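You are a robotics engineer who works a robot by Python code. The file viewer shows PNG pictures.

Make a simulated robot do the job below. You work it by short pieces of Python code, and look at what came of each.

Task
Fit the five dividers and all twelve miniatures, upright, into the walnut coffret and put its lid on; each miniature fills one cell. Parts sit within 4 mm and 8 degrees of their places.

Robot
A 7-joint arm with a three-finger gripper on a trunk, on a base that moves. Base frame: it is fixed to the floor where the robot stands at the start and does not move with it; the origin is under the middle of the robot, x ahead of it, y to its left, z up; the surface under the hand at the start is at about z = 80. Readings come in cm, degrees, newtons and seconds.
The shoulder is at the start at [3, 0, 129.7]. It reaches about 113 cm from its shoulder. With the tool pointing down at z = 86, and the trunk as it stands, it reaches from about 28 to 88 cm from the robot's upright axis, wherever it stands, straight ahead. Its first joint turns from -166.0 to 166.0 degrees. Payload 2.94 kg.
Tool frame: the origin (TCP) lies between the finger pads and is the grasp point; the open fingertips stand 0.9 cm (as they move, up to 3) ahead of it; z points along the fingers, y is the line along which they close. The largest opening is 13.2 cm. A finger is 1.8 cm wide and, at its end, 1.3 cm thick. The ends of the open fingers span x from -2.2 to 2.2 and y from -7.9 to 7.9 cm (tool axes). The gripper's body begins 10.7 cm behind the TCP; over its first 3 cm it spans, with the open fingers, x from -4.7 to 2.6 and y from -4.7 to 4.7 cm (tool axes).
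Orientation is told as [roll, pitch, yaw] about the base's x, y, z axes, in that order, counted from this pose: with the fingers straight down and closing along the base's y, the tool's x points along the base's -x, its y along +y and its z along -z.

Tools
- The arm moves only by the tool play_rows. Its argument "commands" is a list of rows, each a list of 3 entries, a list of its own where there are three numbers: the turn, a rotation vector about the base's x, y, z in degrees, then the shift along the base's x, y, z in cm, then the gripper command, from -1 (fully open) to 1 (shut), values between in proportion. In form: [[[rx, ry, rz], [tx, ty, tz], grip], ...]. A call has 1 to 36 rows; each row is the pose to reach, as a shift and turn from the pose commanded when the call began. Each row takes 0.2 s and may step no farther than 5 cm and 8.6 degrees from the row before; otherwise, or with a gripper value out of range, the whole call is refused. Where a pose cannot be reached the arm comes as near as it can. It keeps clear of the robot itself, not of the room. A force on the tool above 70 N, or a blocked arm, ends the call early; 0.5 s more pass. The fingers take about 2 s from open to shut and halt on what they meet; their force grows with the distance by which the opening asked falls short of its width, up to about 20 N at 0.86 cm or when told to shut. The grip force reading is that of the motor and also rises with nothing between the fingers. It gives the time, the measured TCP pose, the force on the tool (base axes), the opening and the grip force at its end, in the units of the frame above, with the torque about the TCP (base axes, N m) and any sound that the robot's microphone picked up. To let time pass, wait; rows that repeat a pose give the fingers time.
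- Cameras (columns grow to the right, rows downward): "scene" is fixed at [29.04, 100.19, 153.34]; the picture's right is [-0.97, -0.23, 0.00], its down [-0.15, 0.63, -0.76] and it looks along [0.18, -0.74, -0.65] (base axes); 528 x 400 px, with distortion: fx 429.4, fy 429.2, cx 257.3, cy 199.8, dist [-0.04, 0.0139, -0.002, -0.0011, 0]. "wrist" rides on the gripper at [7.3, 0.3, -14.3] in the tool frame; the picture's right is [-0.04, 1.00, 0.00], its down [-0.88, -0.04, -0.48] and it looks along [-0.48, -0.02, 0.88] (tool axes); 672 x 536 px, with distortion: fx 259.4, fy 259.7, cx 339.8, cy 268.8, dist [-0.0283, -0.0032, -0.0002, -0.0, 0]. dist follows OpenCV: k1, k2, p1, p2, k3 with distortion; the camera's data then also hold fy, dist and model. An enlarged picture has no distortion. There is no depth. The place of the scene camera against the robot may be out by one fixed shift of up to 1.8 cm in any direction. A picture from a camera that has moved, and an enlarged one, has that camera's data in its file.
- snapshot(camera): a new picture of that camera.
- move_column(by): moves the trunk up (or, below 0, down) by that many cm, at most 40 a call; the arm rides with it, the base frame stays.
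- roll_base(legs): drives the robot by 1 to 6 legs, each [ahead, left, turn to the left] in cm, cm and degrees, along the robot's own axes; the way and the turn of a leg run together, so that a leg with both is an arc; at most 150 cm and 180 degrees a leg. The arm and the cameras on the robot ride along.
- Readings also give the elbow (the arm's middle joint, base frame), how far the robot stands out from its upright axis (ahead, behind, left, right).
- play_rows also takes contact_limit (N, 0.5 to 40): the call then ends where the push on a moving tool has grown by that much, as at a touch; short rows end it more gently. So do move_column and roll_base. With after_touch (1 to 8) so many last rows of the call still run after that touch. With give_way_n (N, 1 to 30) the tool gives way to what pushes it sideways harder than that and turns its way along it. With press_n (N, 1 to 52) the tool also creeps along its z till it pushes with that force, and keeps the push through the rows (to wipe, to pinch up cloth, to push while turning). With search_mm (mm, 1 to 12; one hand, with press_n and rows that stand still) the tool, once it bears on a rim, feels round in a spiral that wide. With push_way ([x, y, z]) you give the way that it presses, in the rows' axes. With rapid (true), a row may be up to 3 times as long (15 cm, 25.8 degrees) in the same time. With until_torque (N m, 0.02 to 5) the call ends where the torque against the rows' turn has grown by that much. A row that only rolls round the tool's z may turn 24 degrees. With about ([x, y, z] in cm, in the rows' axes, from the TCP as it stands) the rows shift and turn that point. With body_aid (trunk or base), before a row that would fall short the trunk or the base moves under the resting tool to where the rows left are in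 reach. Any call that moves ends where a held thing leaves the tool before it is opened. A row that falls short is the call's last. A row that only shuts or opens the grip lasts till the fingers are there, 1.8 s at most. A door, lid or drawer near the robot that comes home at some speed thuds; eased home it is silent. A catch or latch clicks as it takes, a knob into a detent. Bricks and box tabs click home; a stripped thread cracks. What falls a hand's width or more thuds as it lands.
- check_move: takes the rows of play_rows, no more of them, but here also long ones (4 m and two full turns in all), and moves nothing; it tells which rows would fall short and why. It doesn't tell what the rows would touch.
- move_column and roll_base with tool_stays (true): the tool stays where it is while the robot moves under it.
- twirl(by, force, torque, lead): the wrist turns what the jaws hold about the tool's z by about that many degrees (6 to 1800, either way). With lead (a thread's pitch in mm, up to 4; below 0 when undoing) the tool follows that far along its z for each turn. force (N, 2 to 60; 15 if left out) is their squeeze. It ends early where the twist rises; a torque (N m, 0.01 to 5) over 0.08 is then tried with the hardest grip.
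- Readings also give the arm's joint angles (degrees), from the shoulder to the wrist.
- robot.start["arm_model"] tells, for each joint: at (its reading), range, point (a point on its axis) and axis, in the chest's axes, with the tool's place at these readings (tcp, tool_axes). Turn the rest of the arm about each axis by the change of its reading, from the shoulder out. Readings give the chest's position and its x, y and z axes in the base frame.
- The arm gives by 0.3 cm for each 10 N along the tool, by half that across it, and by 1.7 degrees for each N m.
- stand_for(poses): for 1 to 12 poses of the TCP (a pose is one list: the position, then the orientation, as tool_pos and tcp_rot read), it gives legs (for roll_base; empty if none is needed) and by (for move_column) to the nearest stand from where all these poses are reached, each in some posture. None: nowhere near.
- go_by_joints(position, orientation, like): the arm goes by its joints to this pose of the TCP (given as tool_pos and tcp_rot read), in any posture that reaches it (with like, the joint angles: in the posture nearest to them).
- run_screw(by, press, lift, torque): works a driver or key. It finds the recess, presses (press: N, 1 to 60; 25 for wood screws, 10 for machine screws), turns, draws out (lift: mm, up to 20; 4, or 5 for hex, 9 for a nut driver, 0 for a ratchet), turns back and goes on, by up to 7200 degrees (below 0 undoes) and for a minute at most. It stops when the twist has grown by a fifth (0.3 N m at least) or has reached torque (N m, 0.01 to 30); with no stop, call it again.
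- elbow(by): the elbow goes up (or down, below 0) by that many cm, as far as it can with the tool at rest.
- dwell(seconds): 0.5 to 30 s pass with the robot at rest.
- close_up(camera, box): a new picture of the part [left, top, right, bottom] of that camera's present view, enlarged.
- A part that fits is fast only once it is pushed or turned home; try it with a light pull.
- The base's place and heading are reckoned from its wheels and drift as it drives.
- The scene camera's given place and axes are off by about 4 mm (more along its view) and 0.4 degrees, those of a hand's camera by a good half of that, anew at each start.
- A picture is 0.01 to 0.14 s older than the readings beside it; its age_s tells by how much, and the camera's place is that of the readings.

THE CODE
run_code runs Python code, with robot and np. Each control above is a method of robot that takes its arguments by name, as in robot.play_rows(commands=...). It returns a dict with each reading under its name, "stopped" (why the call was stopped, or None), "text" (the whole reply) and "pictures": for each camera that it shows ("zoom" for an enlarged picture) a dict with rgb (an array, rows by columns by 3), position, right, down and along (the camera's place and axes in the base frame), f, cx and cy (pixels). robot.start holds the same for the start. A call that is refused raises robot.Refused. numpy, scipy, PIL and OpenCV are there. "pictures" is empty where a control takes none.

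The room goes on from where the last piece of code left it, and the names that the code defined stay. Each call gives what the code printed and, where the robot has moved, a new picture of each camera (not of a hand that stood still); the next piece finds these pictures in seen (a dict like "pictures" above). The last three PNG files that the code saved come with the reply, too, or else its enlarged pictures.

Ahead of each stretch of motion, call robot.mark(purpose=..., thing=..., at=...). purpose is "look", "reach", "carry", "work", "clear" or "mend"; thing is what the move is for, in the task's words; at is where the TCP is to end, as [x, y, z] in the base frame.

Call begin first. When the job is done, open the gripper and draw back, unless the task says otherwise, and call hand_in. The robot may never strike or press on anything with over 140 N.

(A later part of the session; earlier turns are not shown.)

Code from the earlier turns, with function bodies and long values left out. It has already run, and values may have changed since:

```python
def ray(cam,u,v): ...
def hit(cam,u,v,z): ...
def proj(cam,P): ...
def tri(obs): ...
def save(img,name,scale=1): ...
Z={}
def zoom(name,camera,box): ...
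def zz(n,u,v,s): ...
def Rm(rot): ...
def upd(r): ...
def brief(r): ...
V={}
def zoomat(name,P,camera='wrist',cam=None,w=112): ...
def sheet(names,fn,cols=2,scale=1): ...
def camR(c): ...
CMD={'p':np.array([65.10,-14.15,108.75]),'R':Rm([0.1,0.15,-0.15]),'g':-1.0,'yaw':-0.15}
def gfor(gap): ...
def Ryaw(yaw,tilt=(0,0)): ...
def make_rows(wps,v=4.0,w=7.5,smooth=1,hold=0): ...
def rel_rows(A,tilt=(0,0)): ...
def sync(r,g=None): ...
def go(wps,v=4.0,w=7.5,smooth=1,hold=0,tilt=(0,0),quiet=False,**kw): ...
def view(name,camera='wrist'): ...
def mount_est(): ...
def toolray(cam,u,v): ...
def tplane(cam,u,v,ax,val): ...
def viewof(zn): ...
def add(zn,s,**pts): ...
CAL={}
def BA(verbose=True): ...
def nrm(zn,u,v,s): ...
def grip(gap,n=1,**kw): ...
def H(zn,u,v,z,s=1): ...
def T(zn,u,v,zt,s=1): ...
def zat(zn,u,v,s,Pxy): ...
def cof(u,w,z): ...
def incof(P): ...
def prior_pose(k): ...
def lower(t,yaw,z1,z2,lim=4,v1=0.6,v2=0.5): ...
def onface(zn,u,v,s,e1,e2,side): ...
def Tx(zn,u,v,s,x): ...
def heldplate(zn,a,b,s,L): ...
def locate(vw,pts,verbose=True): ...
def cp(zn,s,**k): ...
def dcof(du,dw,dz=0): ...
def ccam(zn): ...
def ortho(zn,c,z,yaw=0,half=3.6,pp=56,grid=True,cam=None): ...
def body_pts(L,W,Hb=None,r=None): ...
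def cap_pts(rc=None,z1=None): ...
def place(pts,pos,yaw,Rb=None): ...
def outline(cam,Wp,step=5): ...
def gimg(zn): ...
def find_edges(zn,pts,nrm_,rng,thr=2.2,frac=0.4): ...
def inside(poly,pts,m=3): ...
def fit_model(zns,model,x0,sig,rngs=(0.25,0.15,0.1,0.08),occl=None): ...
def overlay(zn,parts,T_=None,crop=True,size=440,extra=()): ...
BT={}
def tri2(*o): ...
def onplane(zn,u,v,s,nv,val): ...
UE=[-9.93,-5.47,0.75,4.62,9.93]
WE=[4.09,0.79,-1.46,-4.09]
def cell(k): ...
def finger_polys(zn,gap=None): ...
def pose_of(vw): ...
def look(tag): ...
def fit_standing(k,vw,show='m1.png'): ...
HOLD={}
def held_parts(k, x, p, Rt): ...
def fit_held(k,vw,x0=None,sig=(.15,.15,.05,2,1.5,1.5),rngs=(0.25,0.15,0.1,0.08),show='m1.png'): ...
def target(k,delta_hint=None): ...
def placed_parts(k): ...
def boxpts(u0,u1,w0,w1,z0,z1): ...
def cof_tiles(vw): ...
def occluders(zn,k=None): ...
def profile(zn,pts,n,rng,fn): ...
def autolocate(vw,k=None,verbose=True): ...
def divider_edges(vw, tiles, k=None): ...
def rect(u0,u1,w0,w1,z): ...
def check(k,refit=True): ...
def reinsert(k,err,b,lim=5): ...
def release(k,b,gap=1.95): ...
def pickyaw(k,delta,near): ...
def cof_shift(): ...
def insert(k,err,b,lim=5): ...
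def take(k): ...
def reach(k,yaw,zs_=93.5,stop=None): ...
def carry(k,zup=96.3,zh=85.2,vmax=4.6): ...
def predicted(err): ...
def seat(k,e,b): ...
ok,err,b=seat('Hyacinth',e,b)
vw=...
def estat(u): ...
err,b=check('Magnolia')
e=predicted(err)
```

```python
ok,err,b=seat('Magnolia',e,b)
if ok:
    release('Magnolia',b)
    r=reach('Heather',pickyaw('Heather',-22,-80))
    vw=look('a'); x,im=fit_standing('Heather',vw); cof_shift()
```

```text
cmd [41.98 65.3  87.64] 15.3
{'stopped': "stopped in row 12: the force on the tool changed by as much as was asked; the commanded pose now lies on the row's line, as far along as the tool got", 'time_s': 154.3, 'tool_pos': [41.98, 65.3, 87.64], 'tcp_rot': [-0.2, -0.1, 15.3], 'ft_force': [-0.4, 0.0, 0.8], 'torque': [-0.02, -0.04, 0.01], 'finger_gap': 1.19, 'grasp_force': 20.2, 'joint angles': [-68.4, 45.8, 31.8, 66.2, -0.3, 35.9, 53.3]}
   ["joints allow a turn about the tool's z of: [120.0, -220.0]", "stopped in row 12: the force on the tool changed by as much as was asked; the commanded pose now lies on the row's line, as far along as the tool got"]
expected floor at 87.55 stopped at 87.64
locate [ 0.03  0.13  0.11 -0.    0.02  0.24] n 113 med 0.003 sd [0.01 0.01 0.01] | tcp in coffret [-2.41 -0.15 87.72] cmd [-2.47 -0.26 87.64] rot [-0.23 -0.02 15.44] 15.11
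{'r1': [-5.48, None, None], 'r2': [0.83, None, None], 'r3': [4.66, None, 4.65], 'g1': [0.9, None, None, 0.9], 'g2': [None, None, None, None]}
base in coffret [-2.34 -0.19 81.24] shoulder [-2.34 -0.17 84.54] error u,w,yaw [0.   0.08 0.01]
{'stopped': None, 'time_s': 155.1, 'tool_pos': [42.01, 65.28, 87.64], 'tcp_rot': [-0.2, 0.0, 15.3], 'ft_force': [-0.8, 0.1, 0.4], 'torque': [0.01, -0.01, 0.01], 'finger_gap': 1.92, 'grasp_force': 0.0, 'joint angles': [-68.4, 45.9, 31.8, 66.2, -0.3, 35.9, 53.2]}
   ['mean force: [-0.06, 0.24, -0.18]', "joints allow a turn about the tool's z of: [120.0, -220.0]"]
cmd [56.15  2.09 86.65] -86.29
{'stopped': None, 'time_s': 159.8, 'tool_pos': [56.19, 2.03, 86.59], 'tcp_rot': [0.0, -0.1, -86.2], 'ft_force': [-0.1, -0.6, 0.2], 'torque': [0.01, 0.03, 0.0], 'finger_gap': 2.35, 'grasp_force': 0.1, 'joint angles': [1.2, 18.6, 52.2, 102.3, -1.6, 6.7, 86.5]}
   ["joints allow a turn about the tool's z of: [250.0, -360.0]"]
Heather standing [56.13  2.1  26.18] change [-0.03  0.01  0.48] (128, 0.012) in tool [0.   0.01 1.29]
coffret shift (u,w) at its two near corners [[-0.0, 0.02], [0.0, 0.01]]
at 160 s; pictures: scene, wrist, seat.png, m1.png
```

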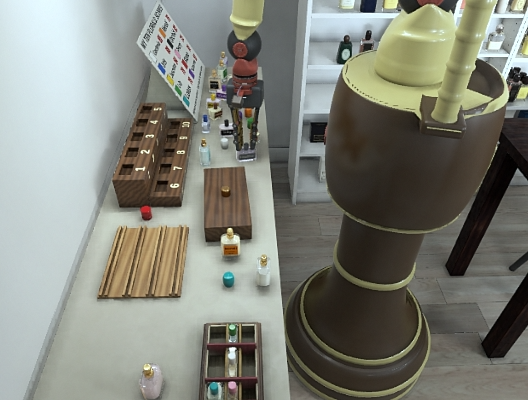

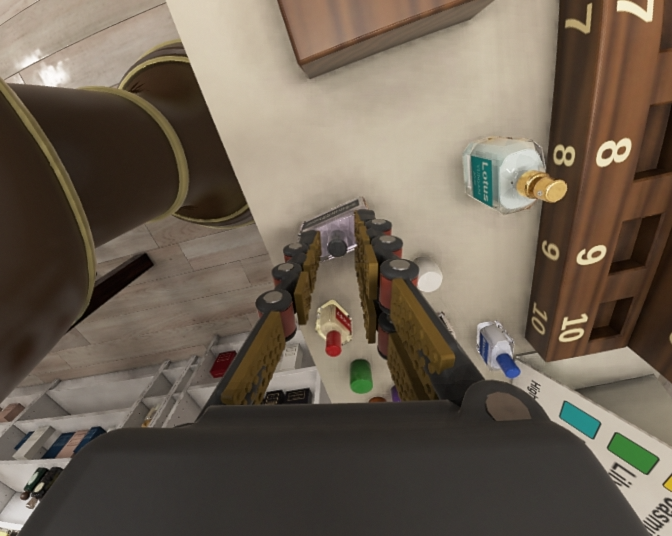

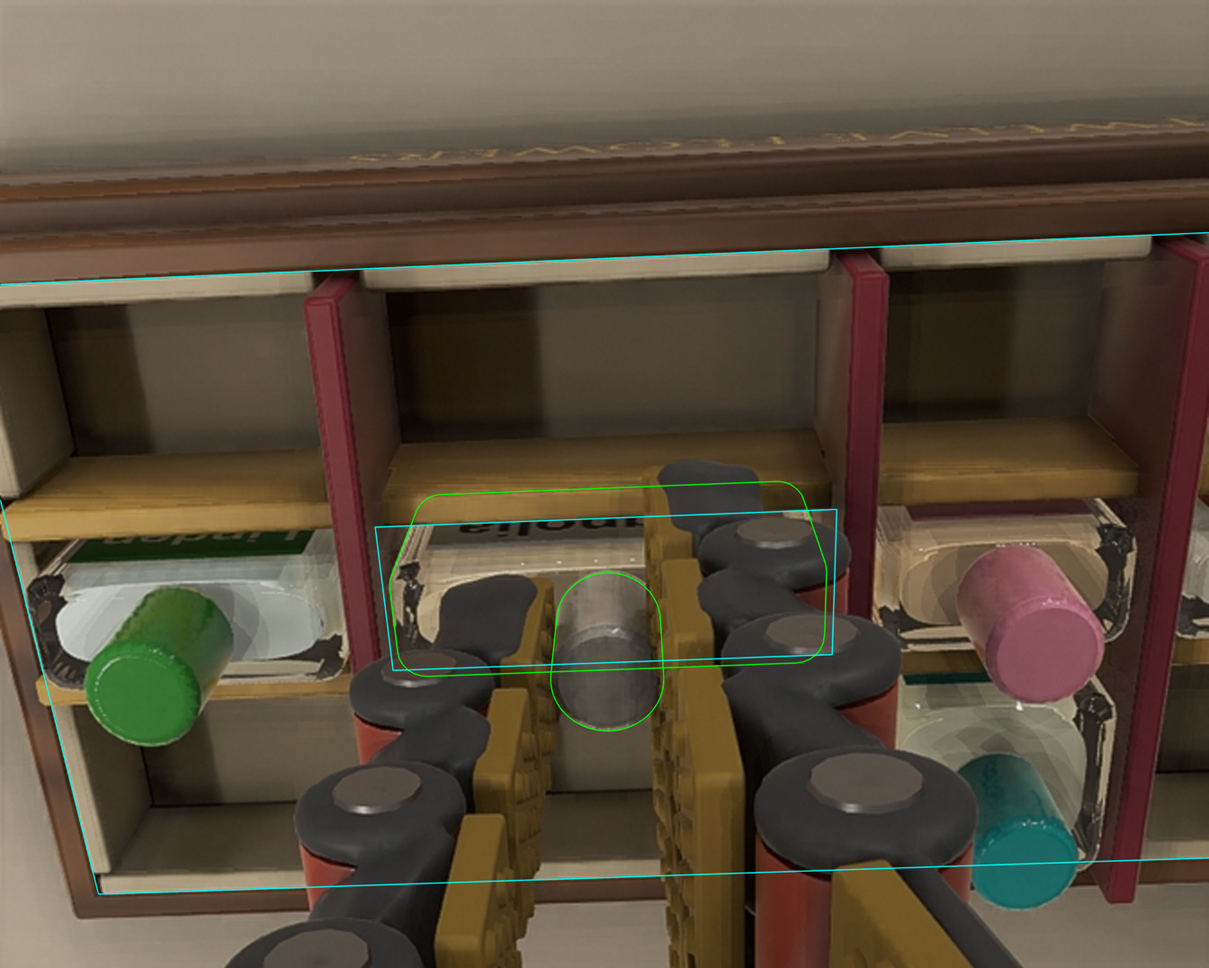

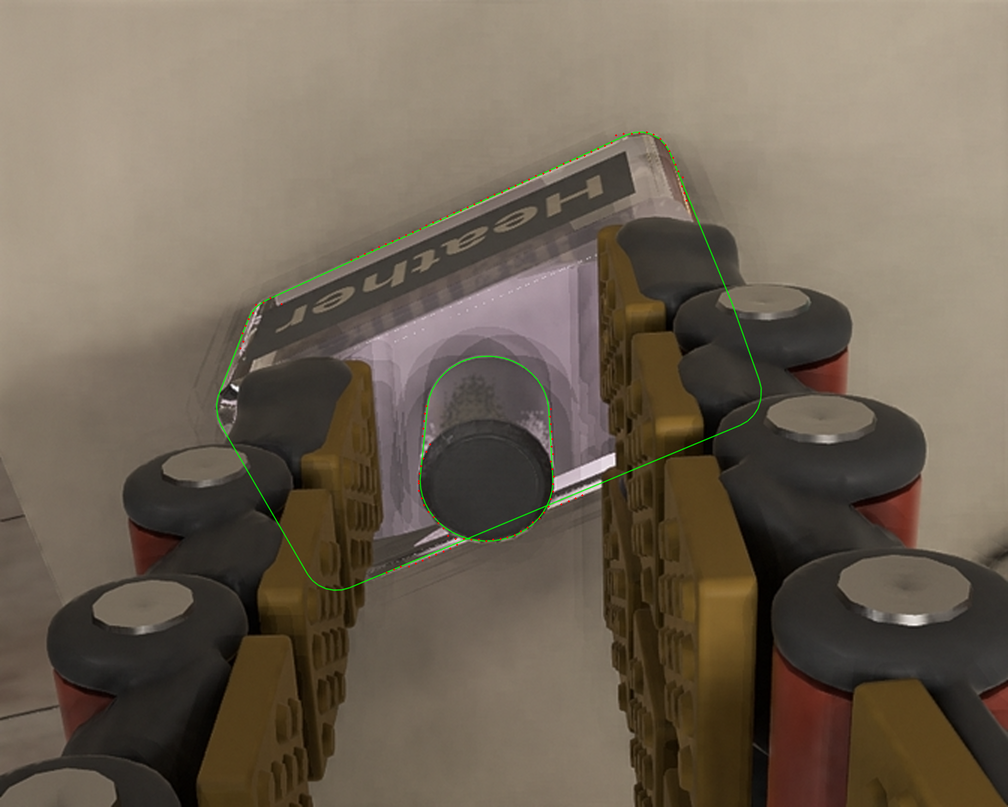

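```python
def estat(u): return np.array([0.078+0.013*u,0.07])
def predicted(err):
    vw=[v for v in V if v.startswith('c')][-1]; eh=(incof(CAL['T'][vw][0])-incof(CMD['p']))[:2]; e=err.copy()
    es=estat(incof(CMD['p'])[0]); e[:2]+=0.85*es+0.15*(eh+[0.03,0.11])-eh; print('seen offset',eh,'predicted error',e); return e
take('Heather')
r=carry('Heather')
err,b=check('Heather'); e=predicted(err)
```

```text
{'stopped': None, 'time_s': 161.0, 'tool_pos': [56.25, 2.05, 86.88], 'tcp_rot': [0.0, -0.2, -86.2], 'ft_force': [0.6, 0.0, -0.6], 'torque': [-0.01, 0.01, -0.01], 'finger_gap': 1.24, 'grasp_force': 20.5, 'joint angles': [1.1, 18.5, 52.2, 102.3, -2.1, 6.8, 87.0]}
   ['mean force: [0.26, -0.05, 0.31]', "joints allow a turn about the tool's z of: [250.0, -360.0]"]
Heather held [ -0.11   0.08   1.42 111.     0.08   0.53] (108, 0.004) bottom centre in tool [-0.06  0.07  6.64]
cmd [44.48 66.11 91.84] -5.8
{'stopped': None, 'time_s': 166.3, 'tool_pos': [44.42, 66.16, 91.81], 'tcp_rot': [-0.2, 0.0, -5.7], 'ft_force': [0.0, 0.1, -1.5], 'torque': [0.0, 0.01, 0.04], 'finger_gap': 1.24, 'grasp_force': 20.4, 'joint angles': [-66.7, 44.1, 29.7, 65.8, 0.0, 40.1, 72.3]}
   ['mean force: [-0.11, -0.09, -0.93]', "joints allow a turn about the tool's z of: [100.0, -240.0]"]
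locate [ 0.01  0.1   0.05 -0.    0.01  0.11] n 151 med 0.003 sd [0.01 0.01 0.01] | tcp in coffret [-2.3   2.4  91.84] cmd [-2.43  2.42 91.84] rot [-0.12  0.05 -5.58] -5.8
{'r1': [-5.47, None, None], 'r2': [0.84, 0.82, None], 'r3': [4.67, None, 4.66], 'g1': [0.92, 0.91, None, 0.92], 'g2': [None, None, None, None]}
Heather held [ -0.16   0.07   1.53 110.51  -0.19   0.97] (110, 0.001) bottom centre in tool [-0.07  0.09  6.75]
base in coffret [-2.25  2.49 85.09] shoulder [-2.28  2.54 88.39] error u,w,yaw [ 0.09 -0.08 -0.52]
seen offset [ 0.13 -0.02] predicted error [ 0.02  0.01 -0.52]
at 166 s; pictures: scene, wrist, m0.png, m1.png
```

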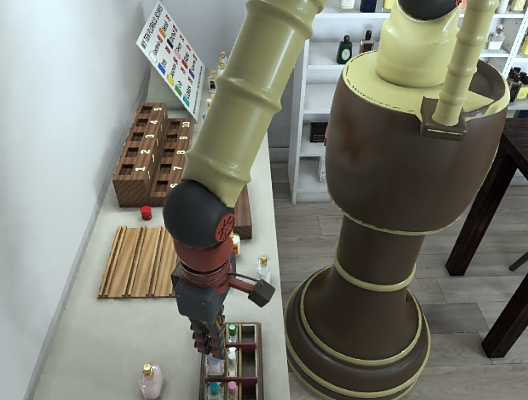

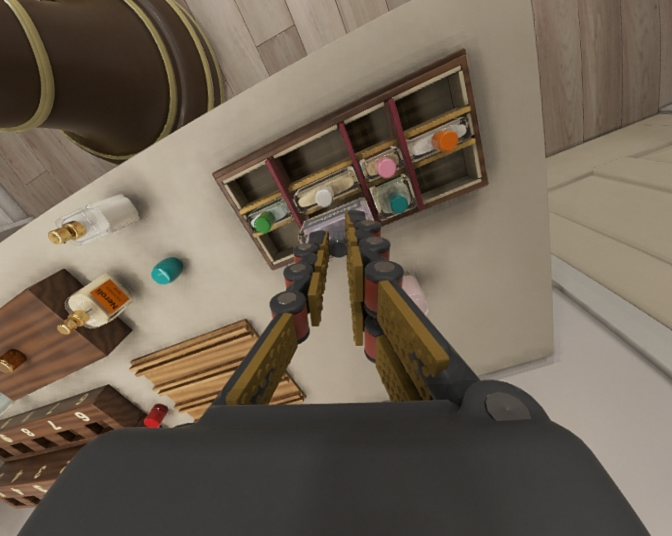

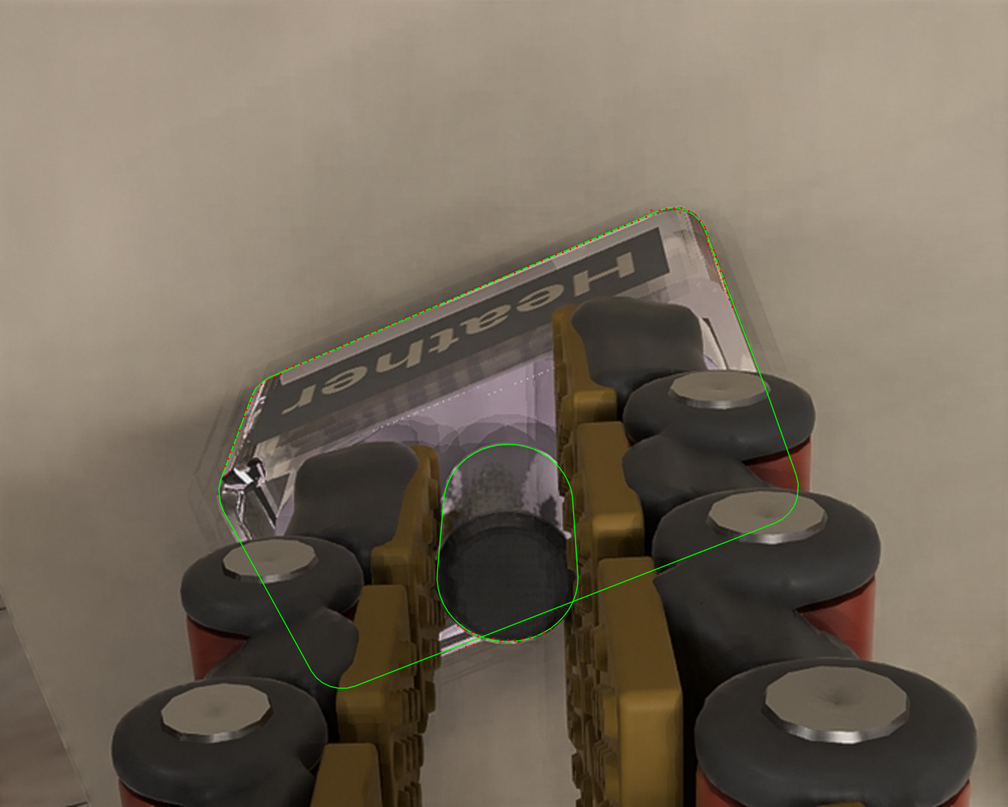

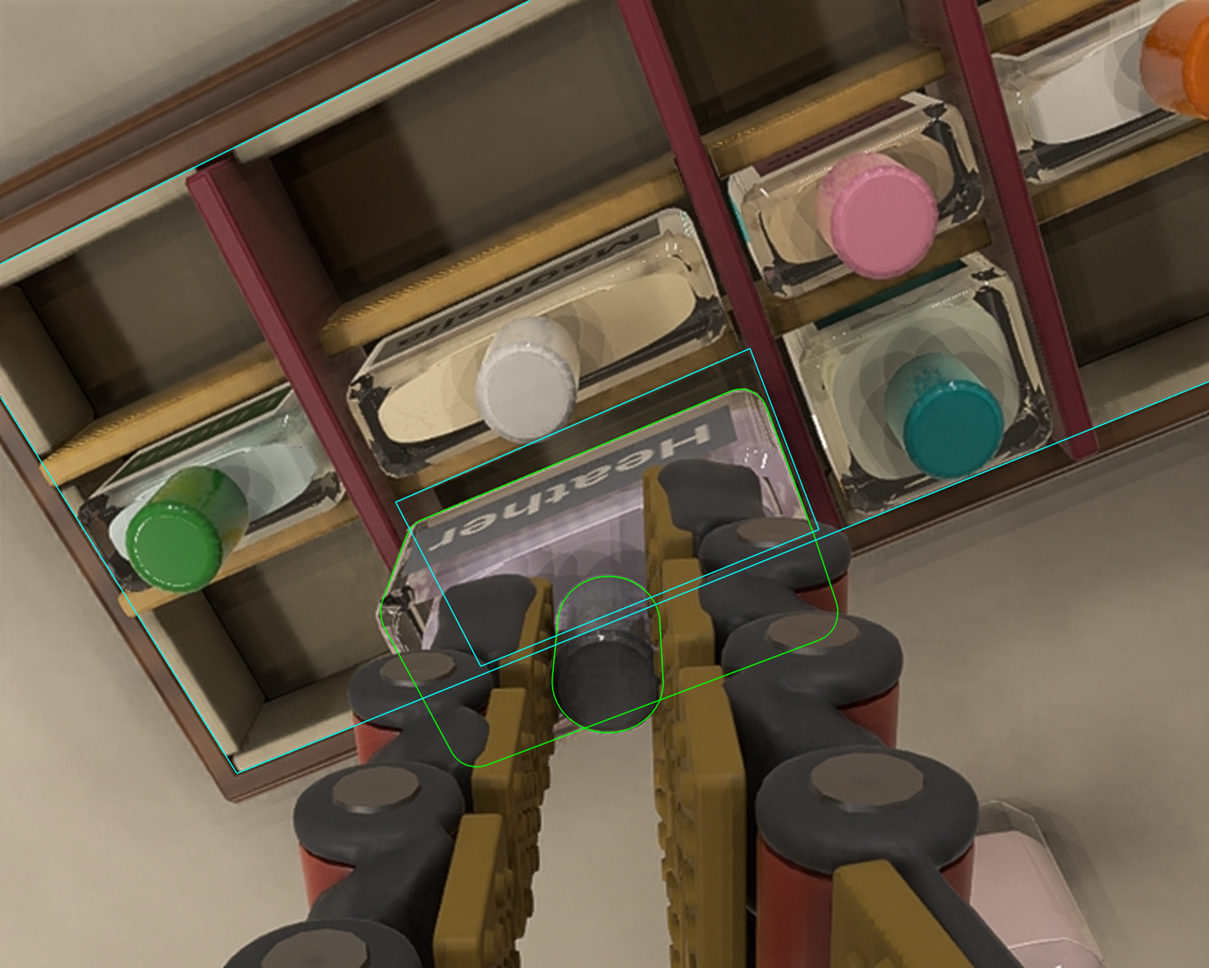

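```python
vwc=[v for v in V if v.startswith('c')][-1]
x0=HOLD['Heather'].copy(); x0[2]=1.41; x0[0]+=0.04
fit_held('Heather',vwc,x0=x0,sig=(.1,.06,.005,1,0.7,0.7),rngs=(0.1,0.06),show=None)
err,b=check('Heather',refit=False); e=predicted(err); e[1]-=0.01
assert abs(e[0])<0.15 and abs(e[1])<0.15
ok,err,b=seat('Heather',e,b)
if ok:
    release('Heather',b)
    r=reach('Poppy',pickyaw('Poppy',22,60))
    vw=look('a'); x,im=fit_standing('Poppy',vw); cof_shift()
```

```text
Heather held [ -0.1    0.09   1.41 110.45   0.06   0.6 ] (111, 0.004) bottom centre in tool [-0.05  0.09  6.63]
locate [0. 0. 0. 0. 0. 0.] n 151 med 0.003 sd [0.3  0.3  0.08] | tcp in coffret [-2.4   2.37 91.79] cmd [-2.43  2.42 91.84] rot [-0.11  0.04 -5.69] -5.8
{'r1': [-5.47, None, None], 'r2': [0.84, 0.82, None], 'r3': [4.67, None, 4.66], 'g1': [0.92, 0.91, None, 0.92], 'g2': [None, None, None, None]}
base in coffret [-2.35  2.43 85.16] shoulder [-2.35  2.47 88.46] error u,w,yaw [-0.01 -0.14 -0.7 ]
seen offset [ 0.03 -0.05] predicted error [ 0.01 -0.02 -0.7 ]
cmd [44.5  66.11 87.77] -5.2
{'stopped': "stopped in row 12: the force on the tool changed by as much as was asked; the commanded pose now lies on the row's line, as far along as the tool got", 'time_s': 169.4, 'tool_pos': [44.5, 66.11, 87.77], 'tcp_rot': [-0.2, 0.1, -5.2], 'ft_force': [-0.1, 0.4, 0.6], 'torque': [0.01, 0.02, 0.02], 'finger_gap': 1.24, 'grasp_force': 19.6, 'joint angles': [-66.6, 48.1, 30.2, 63.6, 0.1, 38.0, 71.6]}
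   ["joints allow a turn about the tool's z of: [100.0, -240.0]", "stopped in row 12: the force on the tool changed by as much as was asked; the commanded pose now lies on the row's line, as far along as the tool got"]
expected floor at 87.88 stopped at 87.77
locate [ 0.14  0.05 -0.01  0.02 -0.    0.17] n 131 med 0.005 sd [0.01 0.01 0.01] | tcp in coffret [-2.41  2.51 87.8 ] cmd [-2.44  2.45 87.77] rot [-0.21  0.25 -5.08] -5.1
{'r1': [-5.46, None, None], 'r2': [0.84, None, None], 'r3': [4.67, None, 4.65], 'g1': [0.91, None, None, 0.92], 'g2': [None, None, None, None]}
base in coffret [-2.36  2.54 81.17] shoulder [-2.36  2.6  84.47] error u,w,yaw [-0.02 -0.03 -0.09]
{'stopped': None, 'time_s': 170.1, 'tool_pos': [44.54, 66.09, 87.75], 'tcp_rot': [-0.3, 0.2, -5.2], 'ft_force': [-0.2, 0.2, -0.5], 'torque': [0.01, 0.02, 0.01], 'finger_gap': 1.93, 'grasp_force': 0.2, 'joint angles': [-66.5, 48.1, 30.1, 63.6, 0.1, 38.1, 71.5]}
   ['mean force: [0.07, -0.2, 0.28]', "joints allow a turn about the tool's z of: [100.0, -240.0]"]
cmd [56.03 -7.34 86.65] 62.43
{'stopped': None, 'time_s': 175.4, 'tool_pos': [56.01, -7.37, 86.61], 'tcp_rot': [0.0, 0.0, 62.3], 'ft_force': [0.0, -0.3, 0.4], 'torque': [-0.05, 0.01, 0.0], 'finger_gap': 2.36, 'grasp_force': 0.0, 'joint angles': [15.0, 20.0, 51.0, 101.2, 0.2, 7.6, -77.6]}
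   ["joints allow a turn about the tool's z of: [250.0, -90.0]"]
Poppy standing [ 56.    -7.42 -49.8 ] change [-0.03 -0.07 -0.22] (96, 0.012) in tool [-0.04  0.02  1.23]
coffret shift (u,w) at its two near corners [[-0.0, 0.02], [0.0, 0.01]]
at 175 s; pictures: scene, wrist, seat.png, m1.png
```

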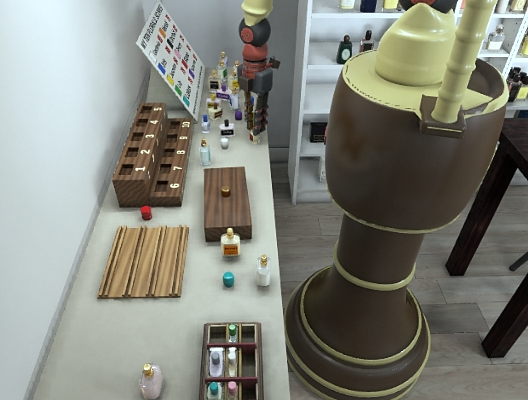

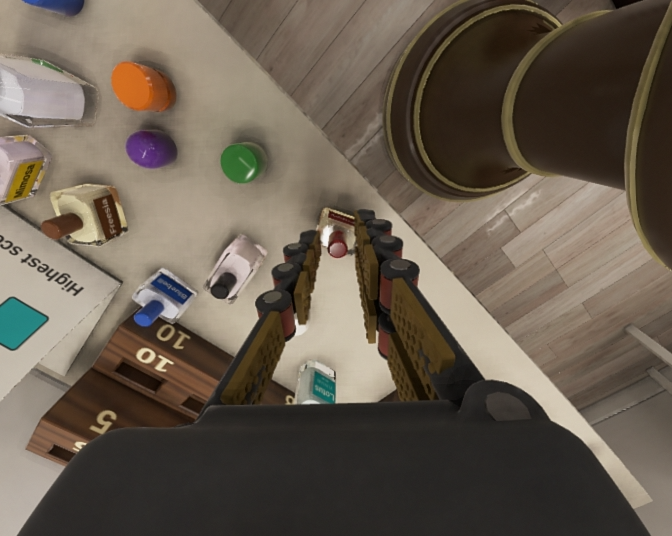

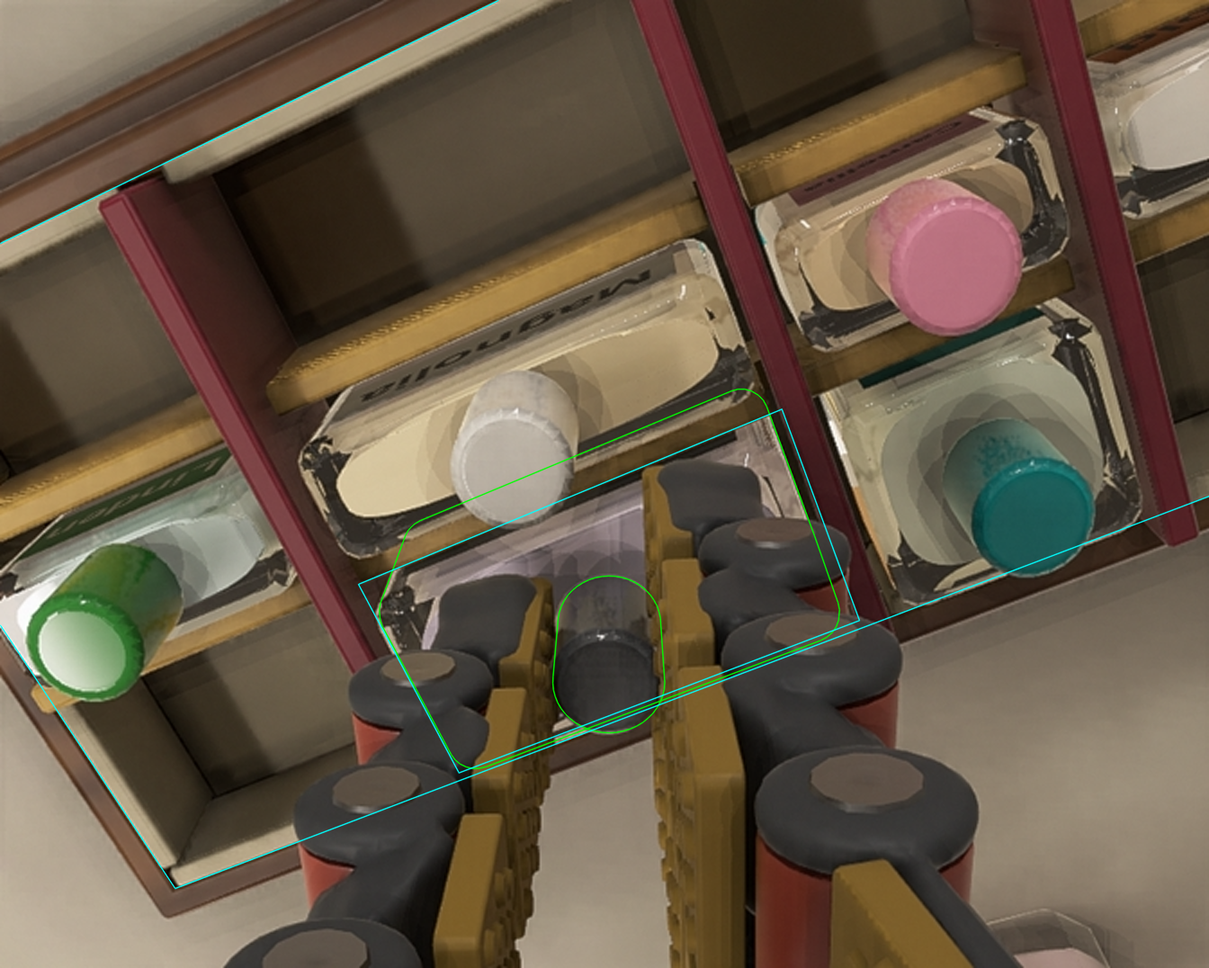

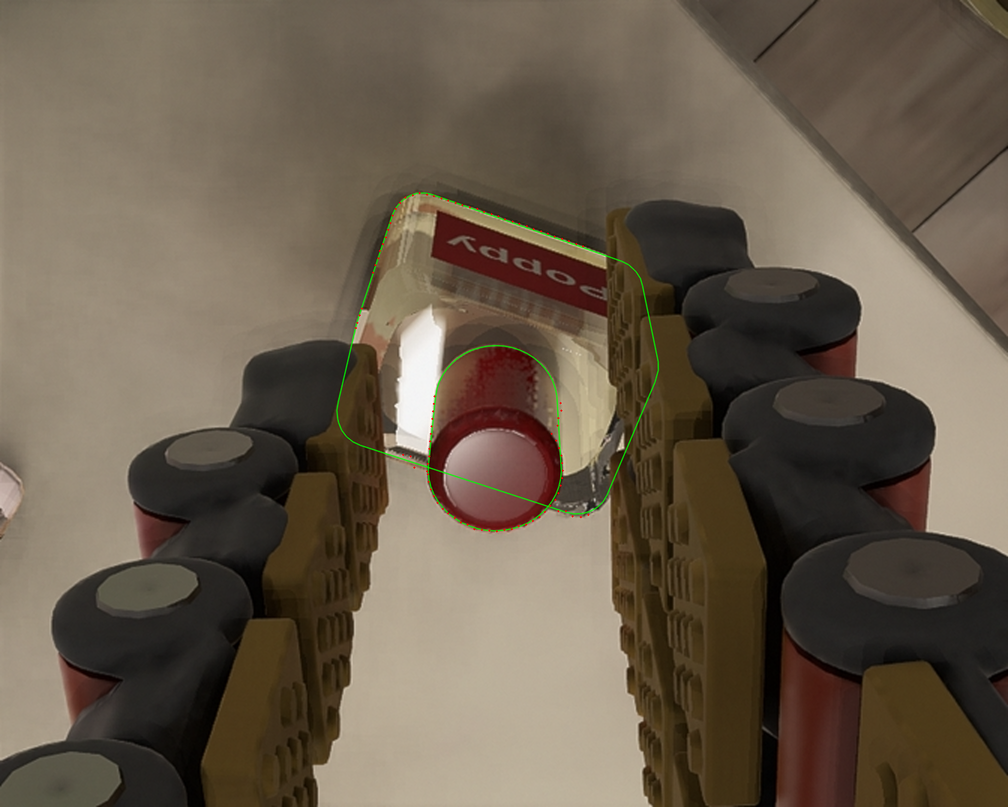

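```python
_viewof=viewof
def viewof(zn):
    k=zn.split('_')[0]
    return k if k in V and np.allclose(V[k]['position'],Z[zn]['position']) else _viewof(zn)
UE[1:4]=[-5.46,0.81,4.65]; WE[1:3]=[0.90,-1.44]
def take(k):
    r=grip(0,2); assert 0.95<r['finger_gap']<1.45, 'odd grip'
    vw=look('g'); p,Rt=pose_of(vw); x0=np.array([0,0.08,0.6*1.24+0.4*(p[2]-85.39),BT[k]['yaw']-CMD['yaw'],0,0])
    x,im=fit_held(k,vw,x0=x0,sig=(.15,.1,.03,2,1,1),show='m0.png'); assert abs(x[0])<0.25 and abs(x[4])<3 and abs(x[5])<3
take('Poppy')
r=carry('Poppy')
err,b=check('Poppy'); e=predicted(err)
```

```text
{'stopped': None, 'time_s': 177.3, 'tool_pos': [56.1, -7.49, 86.48], 'tcp_rot': [0.1, 0.1, 62.2], 'ft_force': [-0.1, 0.0, 0.6], 'torque': [-0.04, 0.03, -0.04], 'finger_gap': 1.21, 'grasp_force': 20.1, 'joint angles': [14.9, 20.1, 51.0, 101.0, -0.2, 7.8, -77.0]}
   ['mean force: [0.04, -0.05, 0.09]', "joints allow a turn about the tool's z of: [250.0, -90.0]"]
Poppy held [  -0.06    0.08    1.18 -109.34   -0.3     0.11] (50, 0.008) bottom centre in tool [-0.05  0.11  6.4 ]
cmd [38.01 69.43 91.6 ] 34.54
{'stopped': None, 'time_s': 183.6, 'tool_pos': [37.94, 69.42, 91.59], 'tcp_rot': [-0.1, 0.0, 34.5], 'ft_force': [0.8, 0.1, -0.9], 'torque': [0.0, 0.02, 0.0], 'finger_gap': 1.21, 'grasp_force': 20.5, 'joint angles': [-72.6, 45.6, 28.9, 64.5, 0.0, 40.8, 38.0]}
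   ['mean force: [-0.12, 0.16, -0.55]', "joints allow a turn about the tool's z of: [130.0, -210.0]"]
locate [-0.    0.06  0.02  0.    0.01  0.16] n 166 med 0.002 sd [0.01 0.01 0.01] | tcp in coffret [ 2.58 -2.91 91.57] cmd [ 2.5  -2.93 91.6 ] rot [-0.07  0.04 34.7 ] 34.54
{'r1': [-5.47, None, -5.49], 'r2': [None, None, None], 'r3': [None, None, 4.65], 'g1': [0.9, None, None, None], 'g2': [None, None, None, None]}
Poppy held [  -0.06    0.08    1.18 -109.83    0.08    0.14] (53, 0.002) bottom centre in tool [-0.05  0.07  6.4 ]
base in coffret [ 2.66 -2.89 85.16] shoulder [ 2.67 -2.88 88.46] error u,w,yaw [-0.07 -0.04 -0.58]
seen offset [0.08 0.02] predicted error [-0.05  0.02 -0.58]
at 184 s; pictures: scene, wrist, m0.png, m1.png
```

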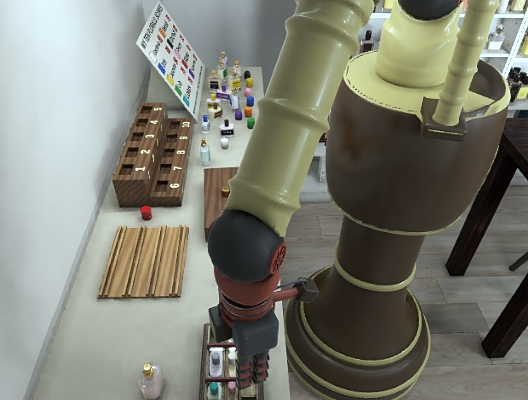

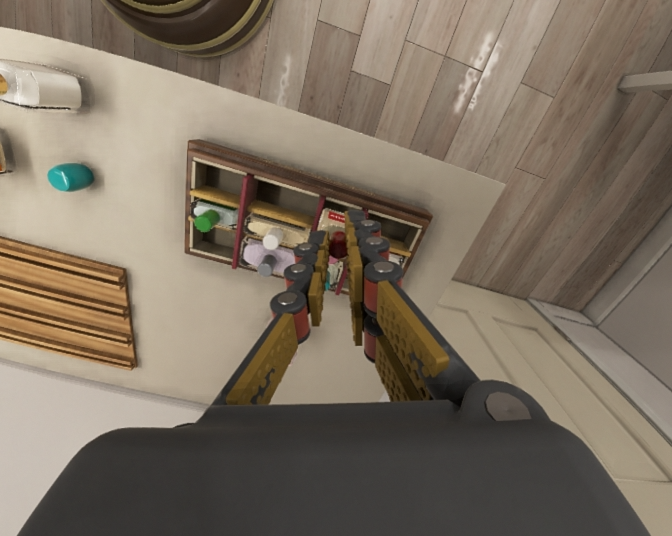

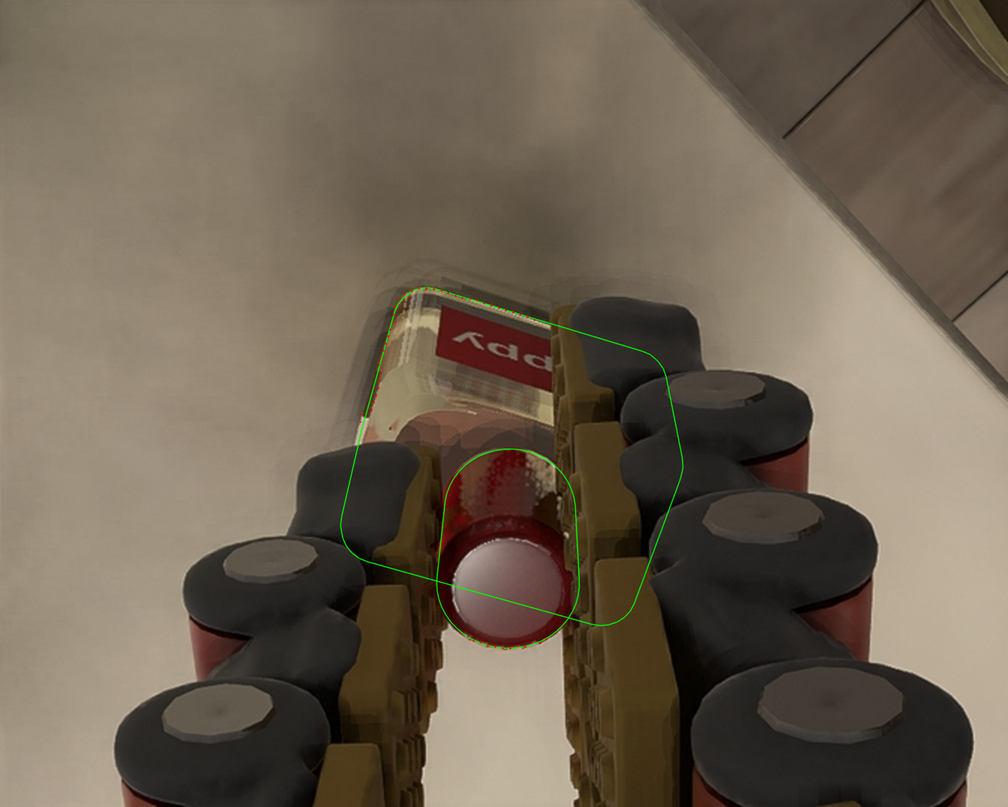

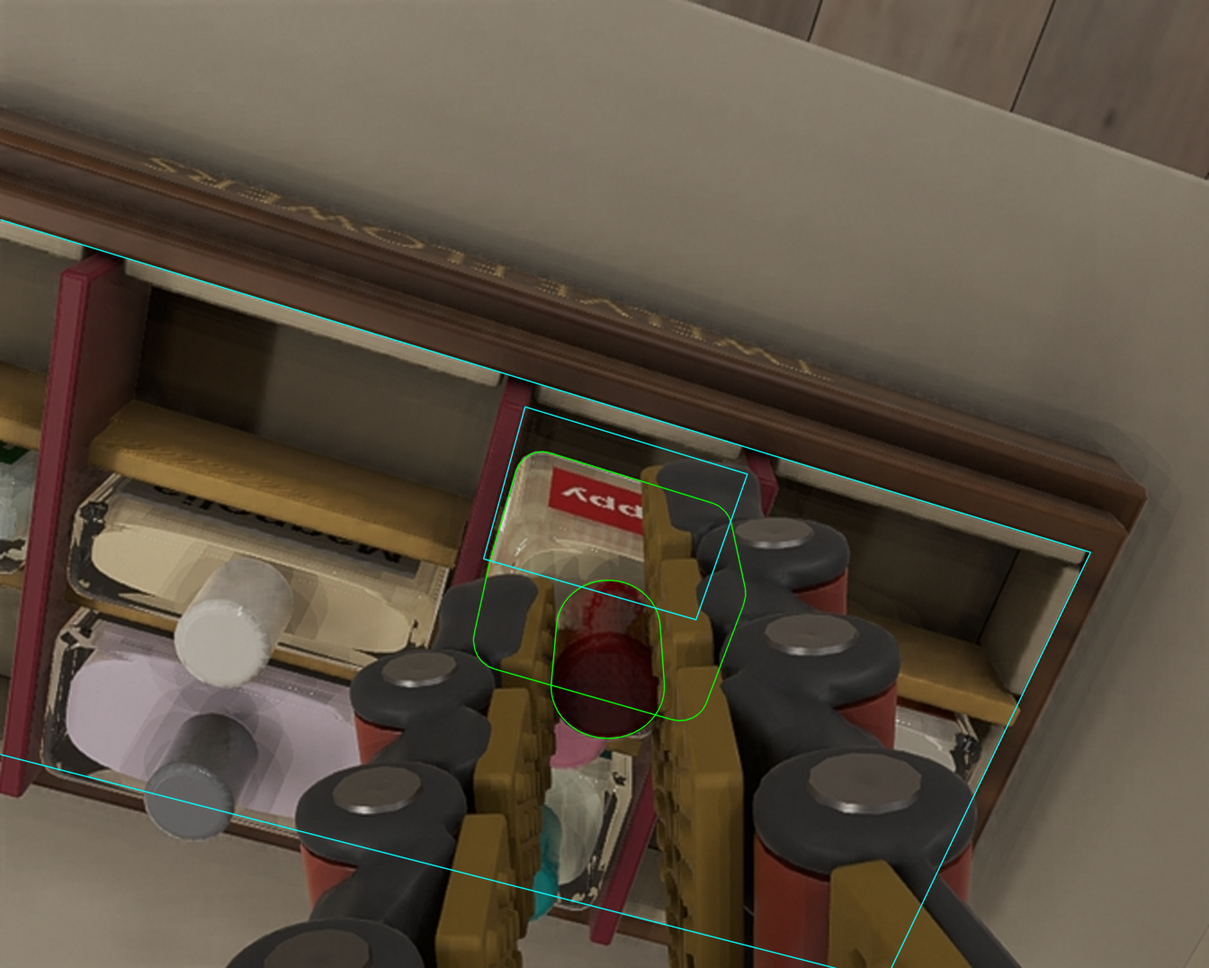

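```python
ok,err,b=seat('Poppy',e*[0.7,1,1],b)
if ok:
    release('Poppy',b)
    r=reach('Tulip',pickyaw('Tulip',-22,-80))
    vw=look('a'); x,im=fit_standing('Tulip',vw); cof_shift()
```

```text
cmd [38.06 69.44 87.57] 35.0
{'stopped': "stopped in row 12: the force on the tool changed by as much as was asked; the commanded pose now lies on the row's line, as far along as the tool got", 'time_s': 186.9, 'tool_pos': [38.06, 69.44, 87.57], 'tcp_rot': [0.0, 0.1, 35.0], 'ft_force': [0.8, 0.0, 0.0], 'torque': [0.08, -0.04, 0.01], 'finger_gap': 1.21, 'grasp_force': 20.0, 'joint angles': [-72.7, 49.5, 29.3, 62.3, 0.0, 38.6, 37.5]}
   ["joints allow a turn about the tool's z of: [130.0, -210.0]", "stopped in row 12: the force on the tool changed by as much as was asked; the commanded pose now lies on the row's line, as far along as the tool got"]
expected floor at 87.64 stopped at 87.57
locate [-0.08  0.12 -0.   -0.    0.01  0.24] n 114 med 0.001 sd [0.01 0.01 0.01] | tcp in coffret [ 2.58 -2.92 87.6 ] cmd [ 2.53 -2.94 87.57] rot [ 0.    0.08 35.21] 35.12
{'r1': [-5.46, None, -5.49], 'r2': [None, None, None], 'r3': [None, None, 4.64], 'g1': [None, None, None, None], 'g2': [None, None, None, None]}
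base in coffret [ 2.66 -2.91 81.19] shoulder [ 2.67 -2.9  84.49] error u,w,yaw [-0.07 -0.06 -0.07]
{'stopped': None, 'time_s': 187.6, 'tool_pos': [38.06, 69.41, 87.56], 'tcp_rot': [-0.1, 0.1, 35.0], 'ft_force': [0.4, 0.0, 0.4], 'torque': [-0.02, -0.01, 0.0], 'finger_gap': 2.01, 'grasp_force': 0.0, 'joint angles': [-72.7, 49.5, 29.3, 62.3, 0.0, 38.7, 37.5]}
   ['mean force: [0.1, 0.08, -0.25]', "joints allow a turn about the tool's z of: [130.0, -210.0]"]
cmd [65.21 -8.75 86.65] -90.6
{'stopped': None, 'time_s': 193.8, 'tool_pos': [65.16, -8.76, 86.59], 'tcp_rot': [-0.2, -0.2, -90.3], 'ft_force': [-0.1, 0.2, -0.3], 'torque': [-0.01, -0.01, -0.01], 'finger_gap': 2.39, 'grasp_force': 0.0, 'joint angles': [13.6, 27.8, 45.2, 89.9, -0.7, 17.0, 77.2]}
   ["joints allow a turn about the tool's z of: [90.0, -250.0]"]
Tulip standing [65.16 -8.74 21.96] change [-0.06  0.01  0.55] (125, 0.011) in tool [-0.05  0.01  1.22]
coffret shift (u,w) at its two near corners [[-0.0, 0.02], [0.0, 0.01]]
at 194 s; pictures: scene, wrist, seat.png, m1.png
```

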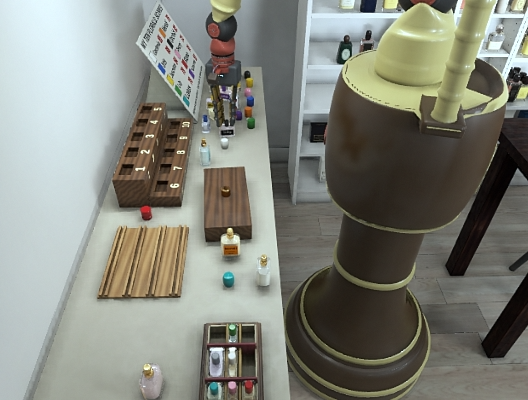

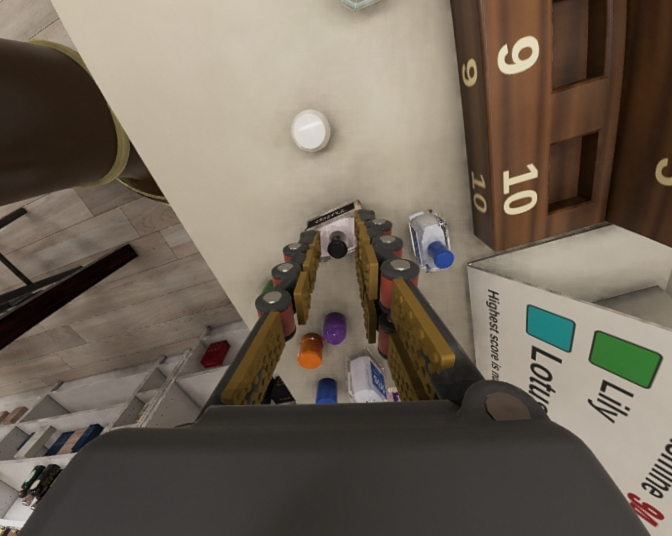

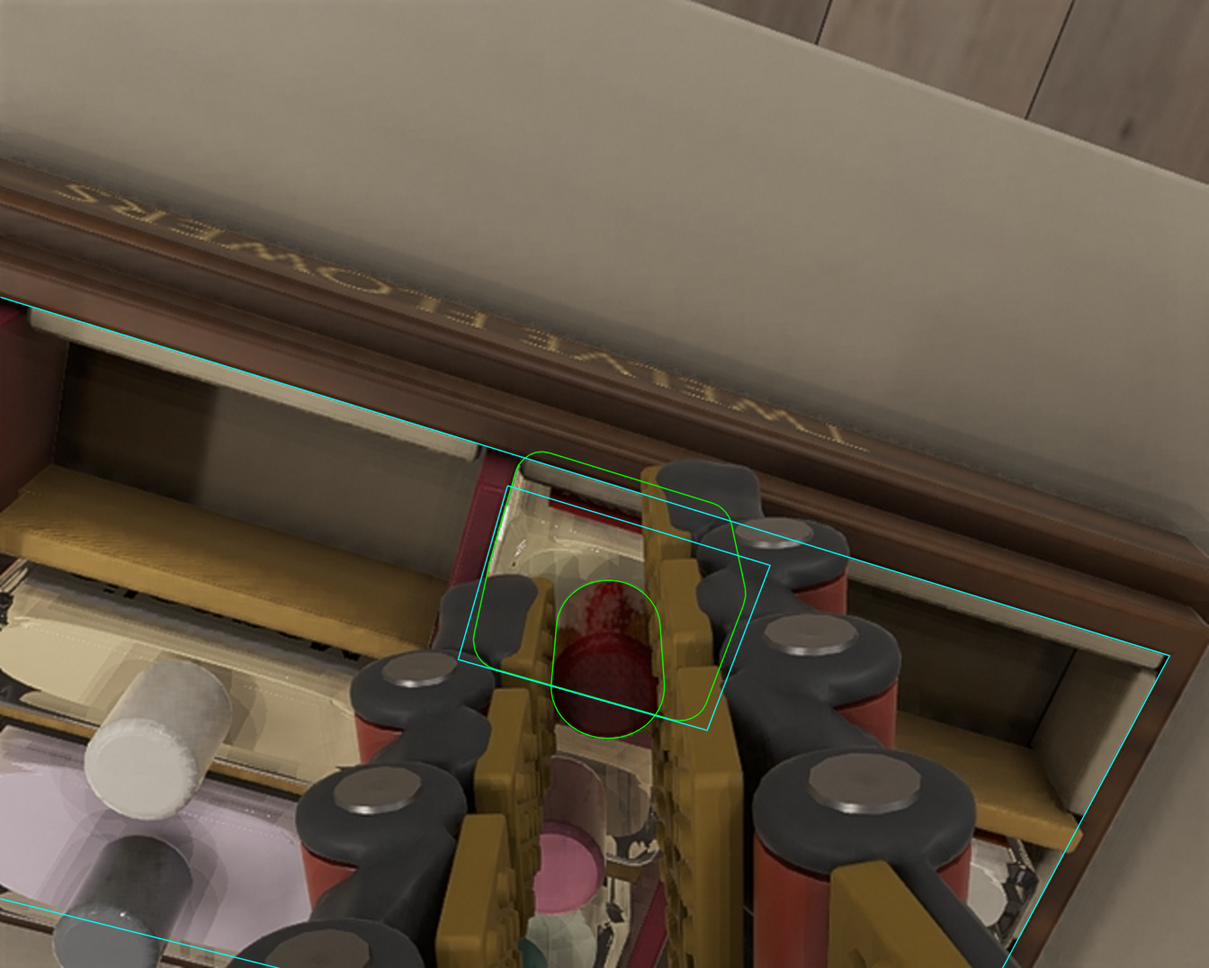

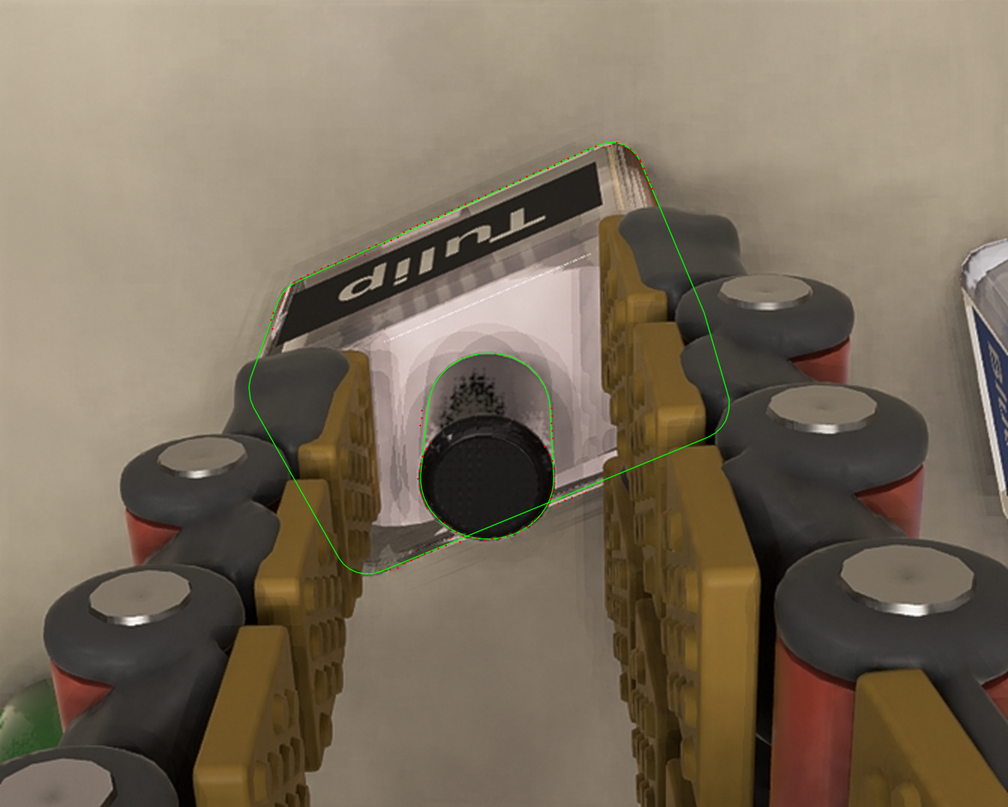

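```python
def estat(u): return np.array([0.065+0.012*u,0.06])
take('Tulip')
r=carry('Tulip')
err,b=check('Tulip'); e=predicted(err)
```

```text
{'stopped': None, 'time_s': 195.0, 'tool_pos': [65.16, -8.79, 86.64], 'tcp_rot': [-0.3, -0.2, -90.3], 'ft_force': [-0.2, 0.5, -0.1], 'torque': [-0.02, 0.06, 0.0], 'finger_gap': 1.16, 'grasp_force': 20.2, 'joint angles': [13.6, 27.8, 45.2, 89.9, -0.8, 17.1, 77.3]}
   ['mean force: [-0.11, -0.1, 0.08]', "joints allow a turn about the tool's z of: [90.0, -250.0]"]
Tulip held [ -0.02   0.08   1.25 113.12  -0.87  -0.28] (93, 0.017) bottom centre in tool [-0.05  0.16  6.47]
cmd [41.94 75.28 91.67] -7.92
{'stopped': None, 'time_s': 202.3, 'tool_pos': [41.96, 75.4, 91.63], 'tcp_rot': [-0.1, 0.4, -7.7], 'ft_force': [0.2, -0.6, -0.8], 'torque': [0.02, 0.0, -0.01], 'finger_gap': 1.16, 'grasp_force': 19.8, 'joint angles': [-71.1, 56.5, 22.0, 51.4, 0.3, 49.9, 78.5]}
   ['mean force: [-0.04, 0.27, -0.58]', "joints allow a turn about the tool's z of: [90.0, -250.0]"]
locate [-0.02  0.1   0.02 -0.    0.    0.16] n 149 med 0.003 sd [0.01 0.01 0.02] | tcp in coffret [ 7.33  2.43 91.7 ] cmd [ 7.09  2.41 91.67] rot [-0.08  0.33 -7.53] -7.92
{'r1': [-5.44, None, -5.47], 'r2': [0.8, None, None], 'r3': [None, None, None], 'g1': [0.92, None, None, 0.91], 'g2': [None, None, None, None]}
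Tulip held [ -0.03   0.11   1.27 110.12  -0.07   0.3 ] (96, 0.003) bottom centre in tool [-0.    0.11  6.49]
base in coffret [ 7.44  2.44 85.22] shoulder [ 7.42  2.48 88.52] error u,w,yaw [ 0.07 -0.13 -2.86]
seen offset [0.24 0.02] predicted error [-0.   -0.08 -2.86]
at 202 s; pictures: scene, wrist, m0.png, m1.png
```

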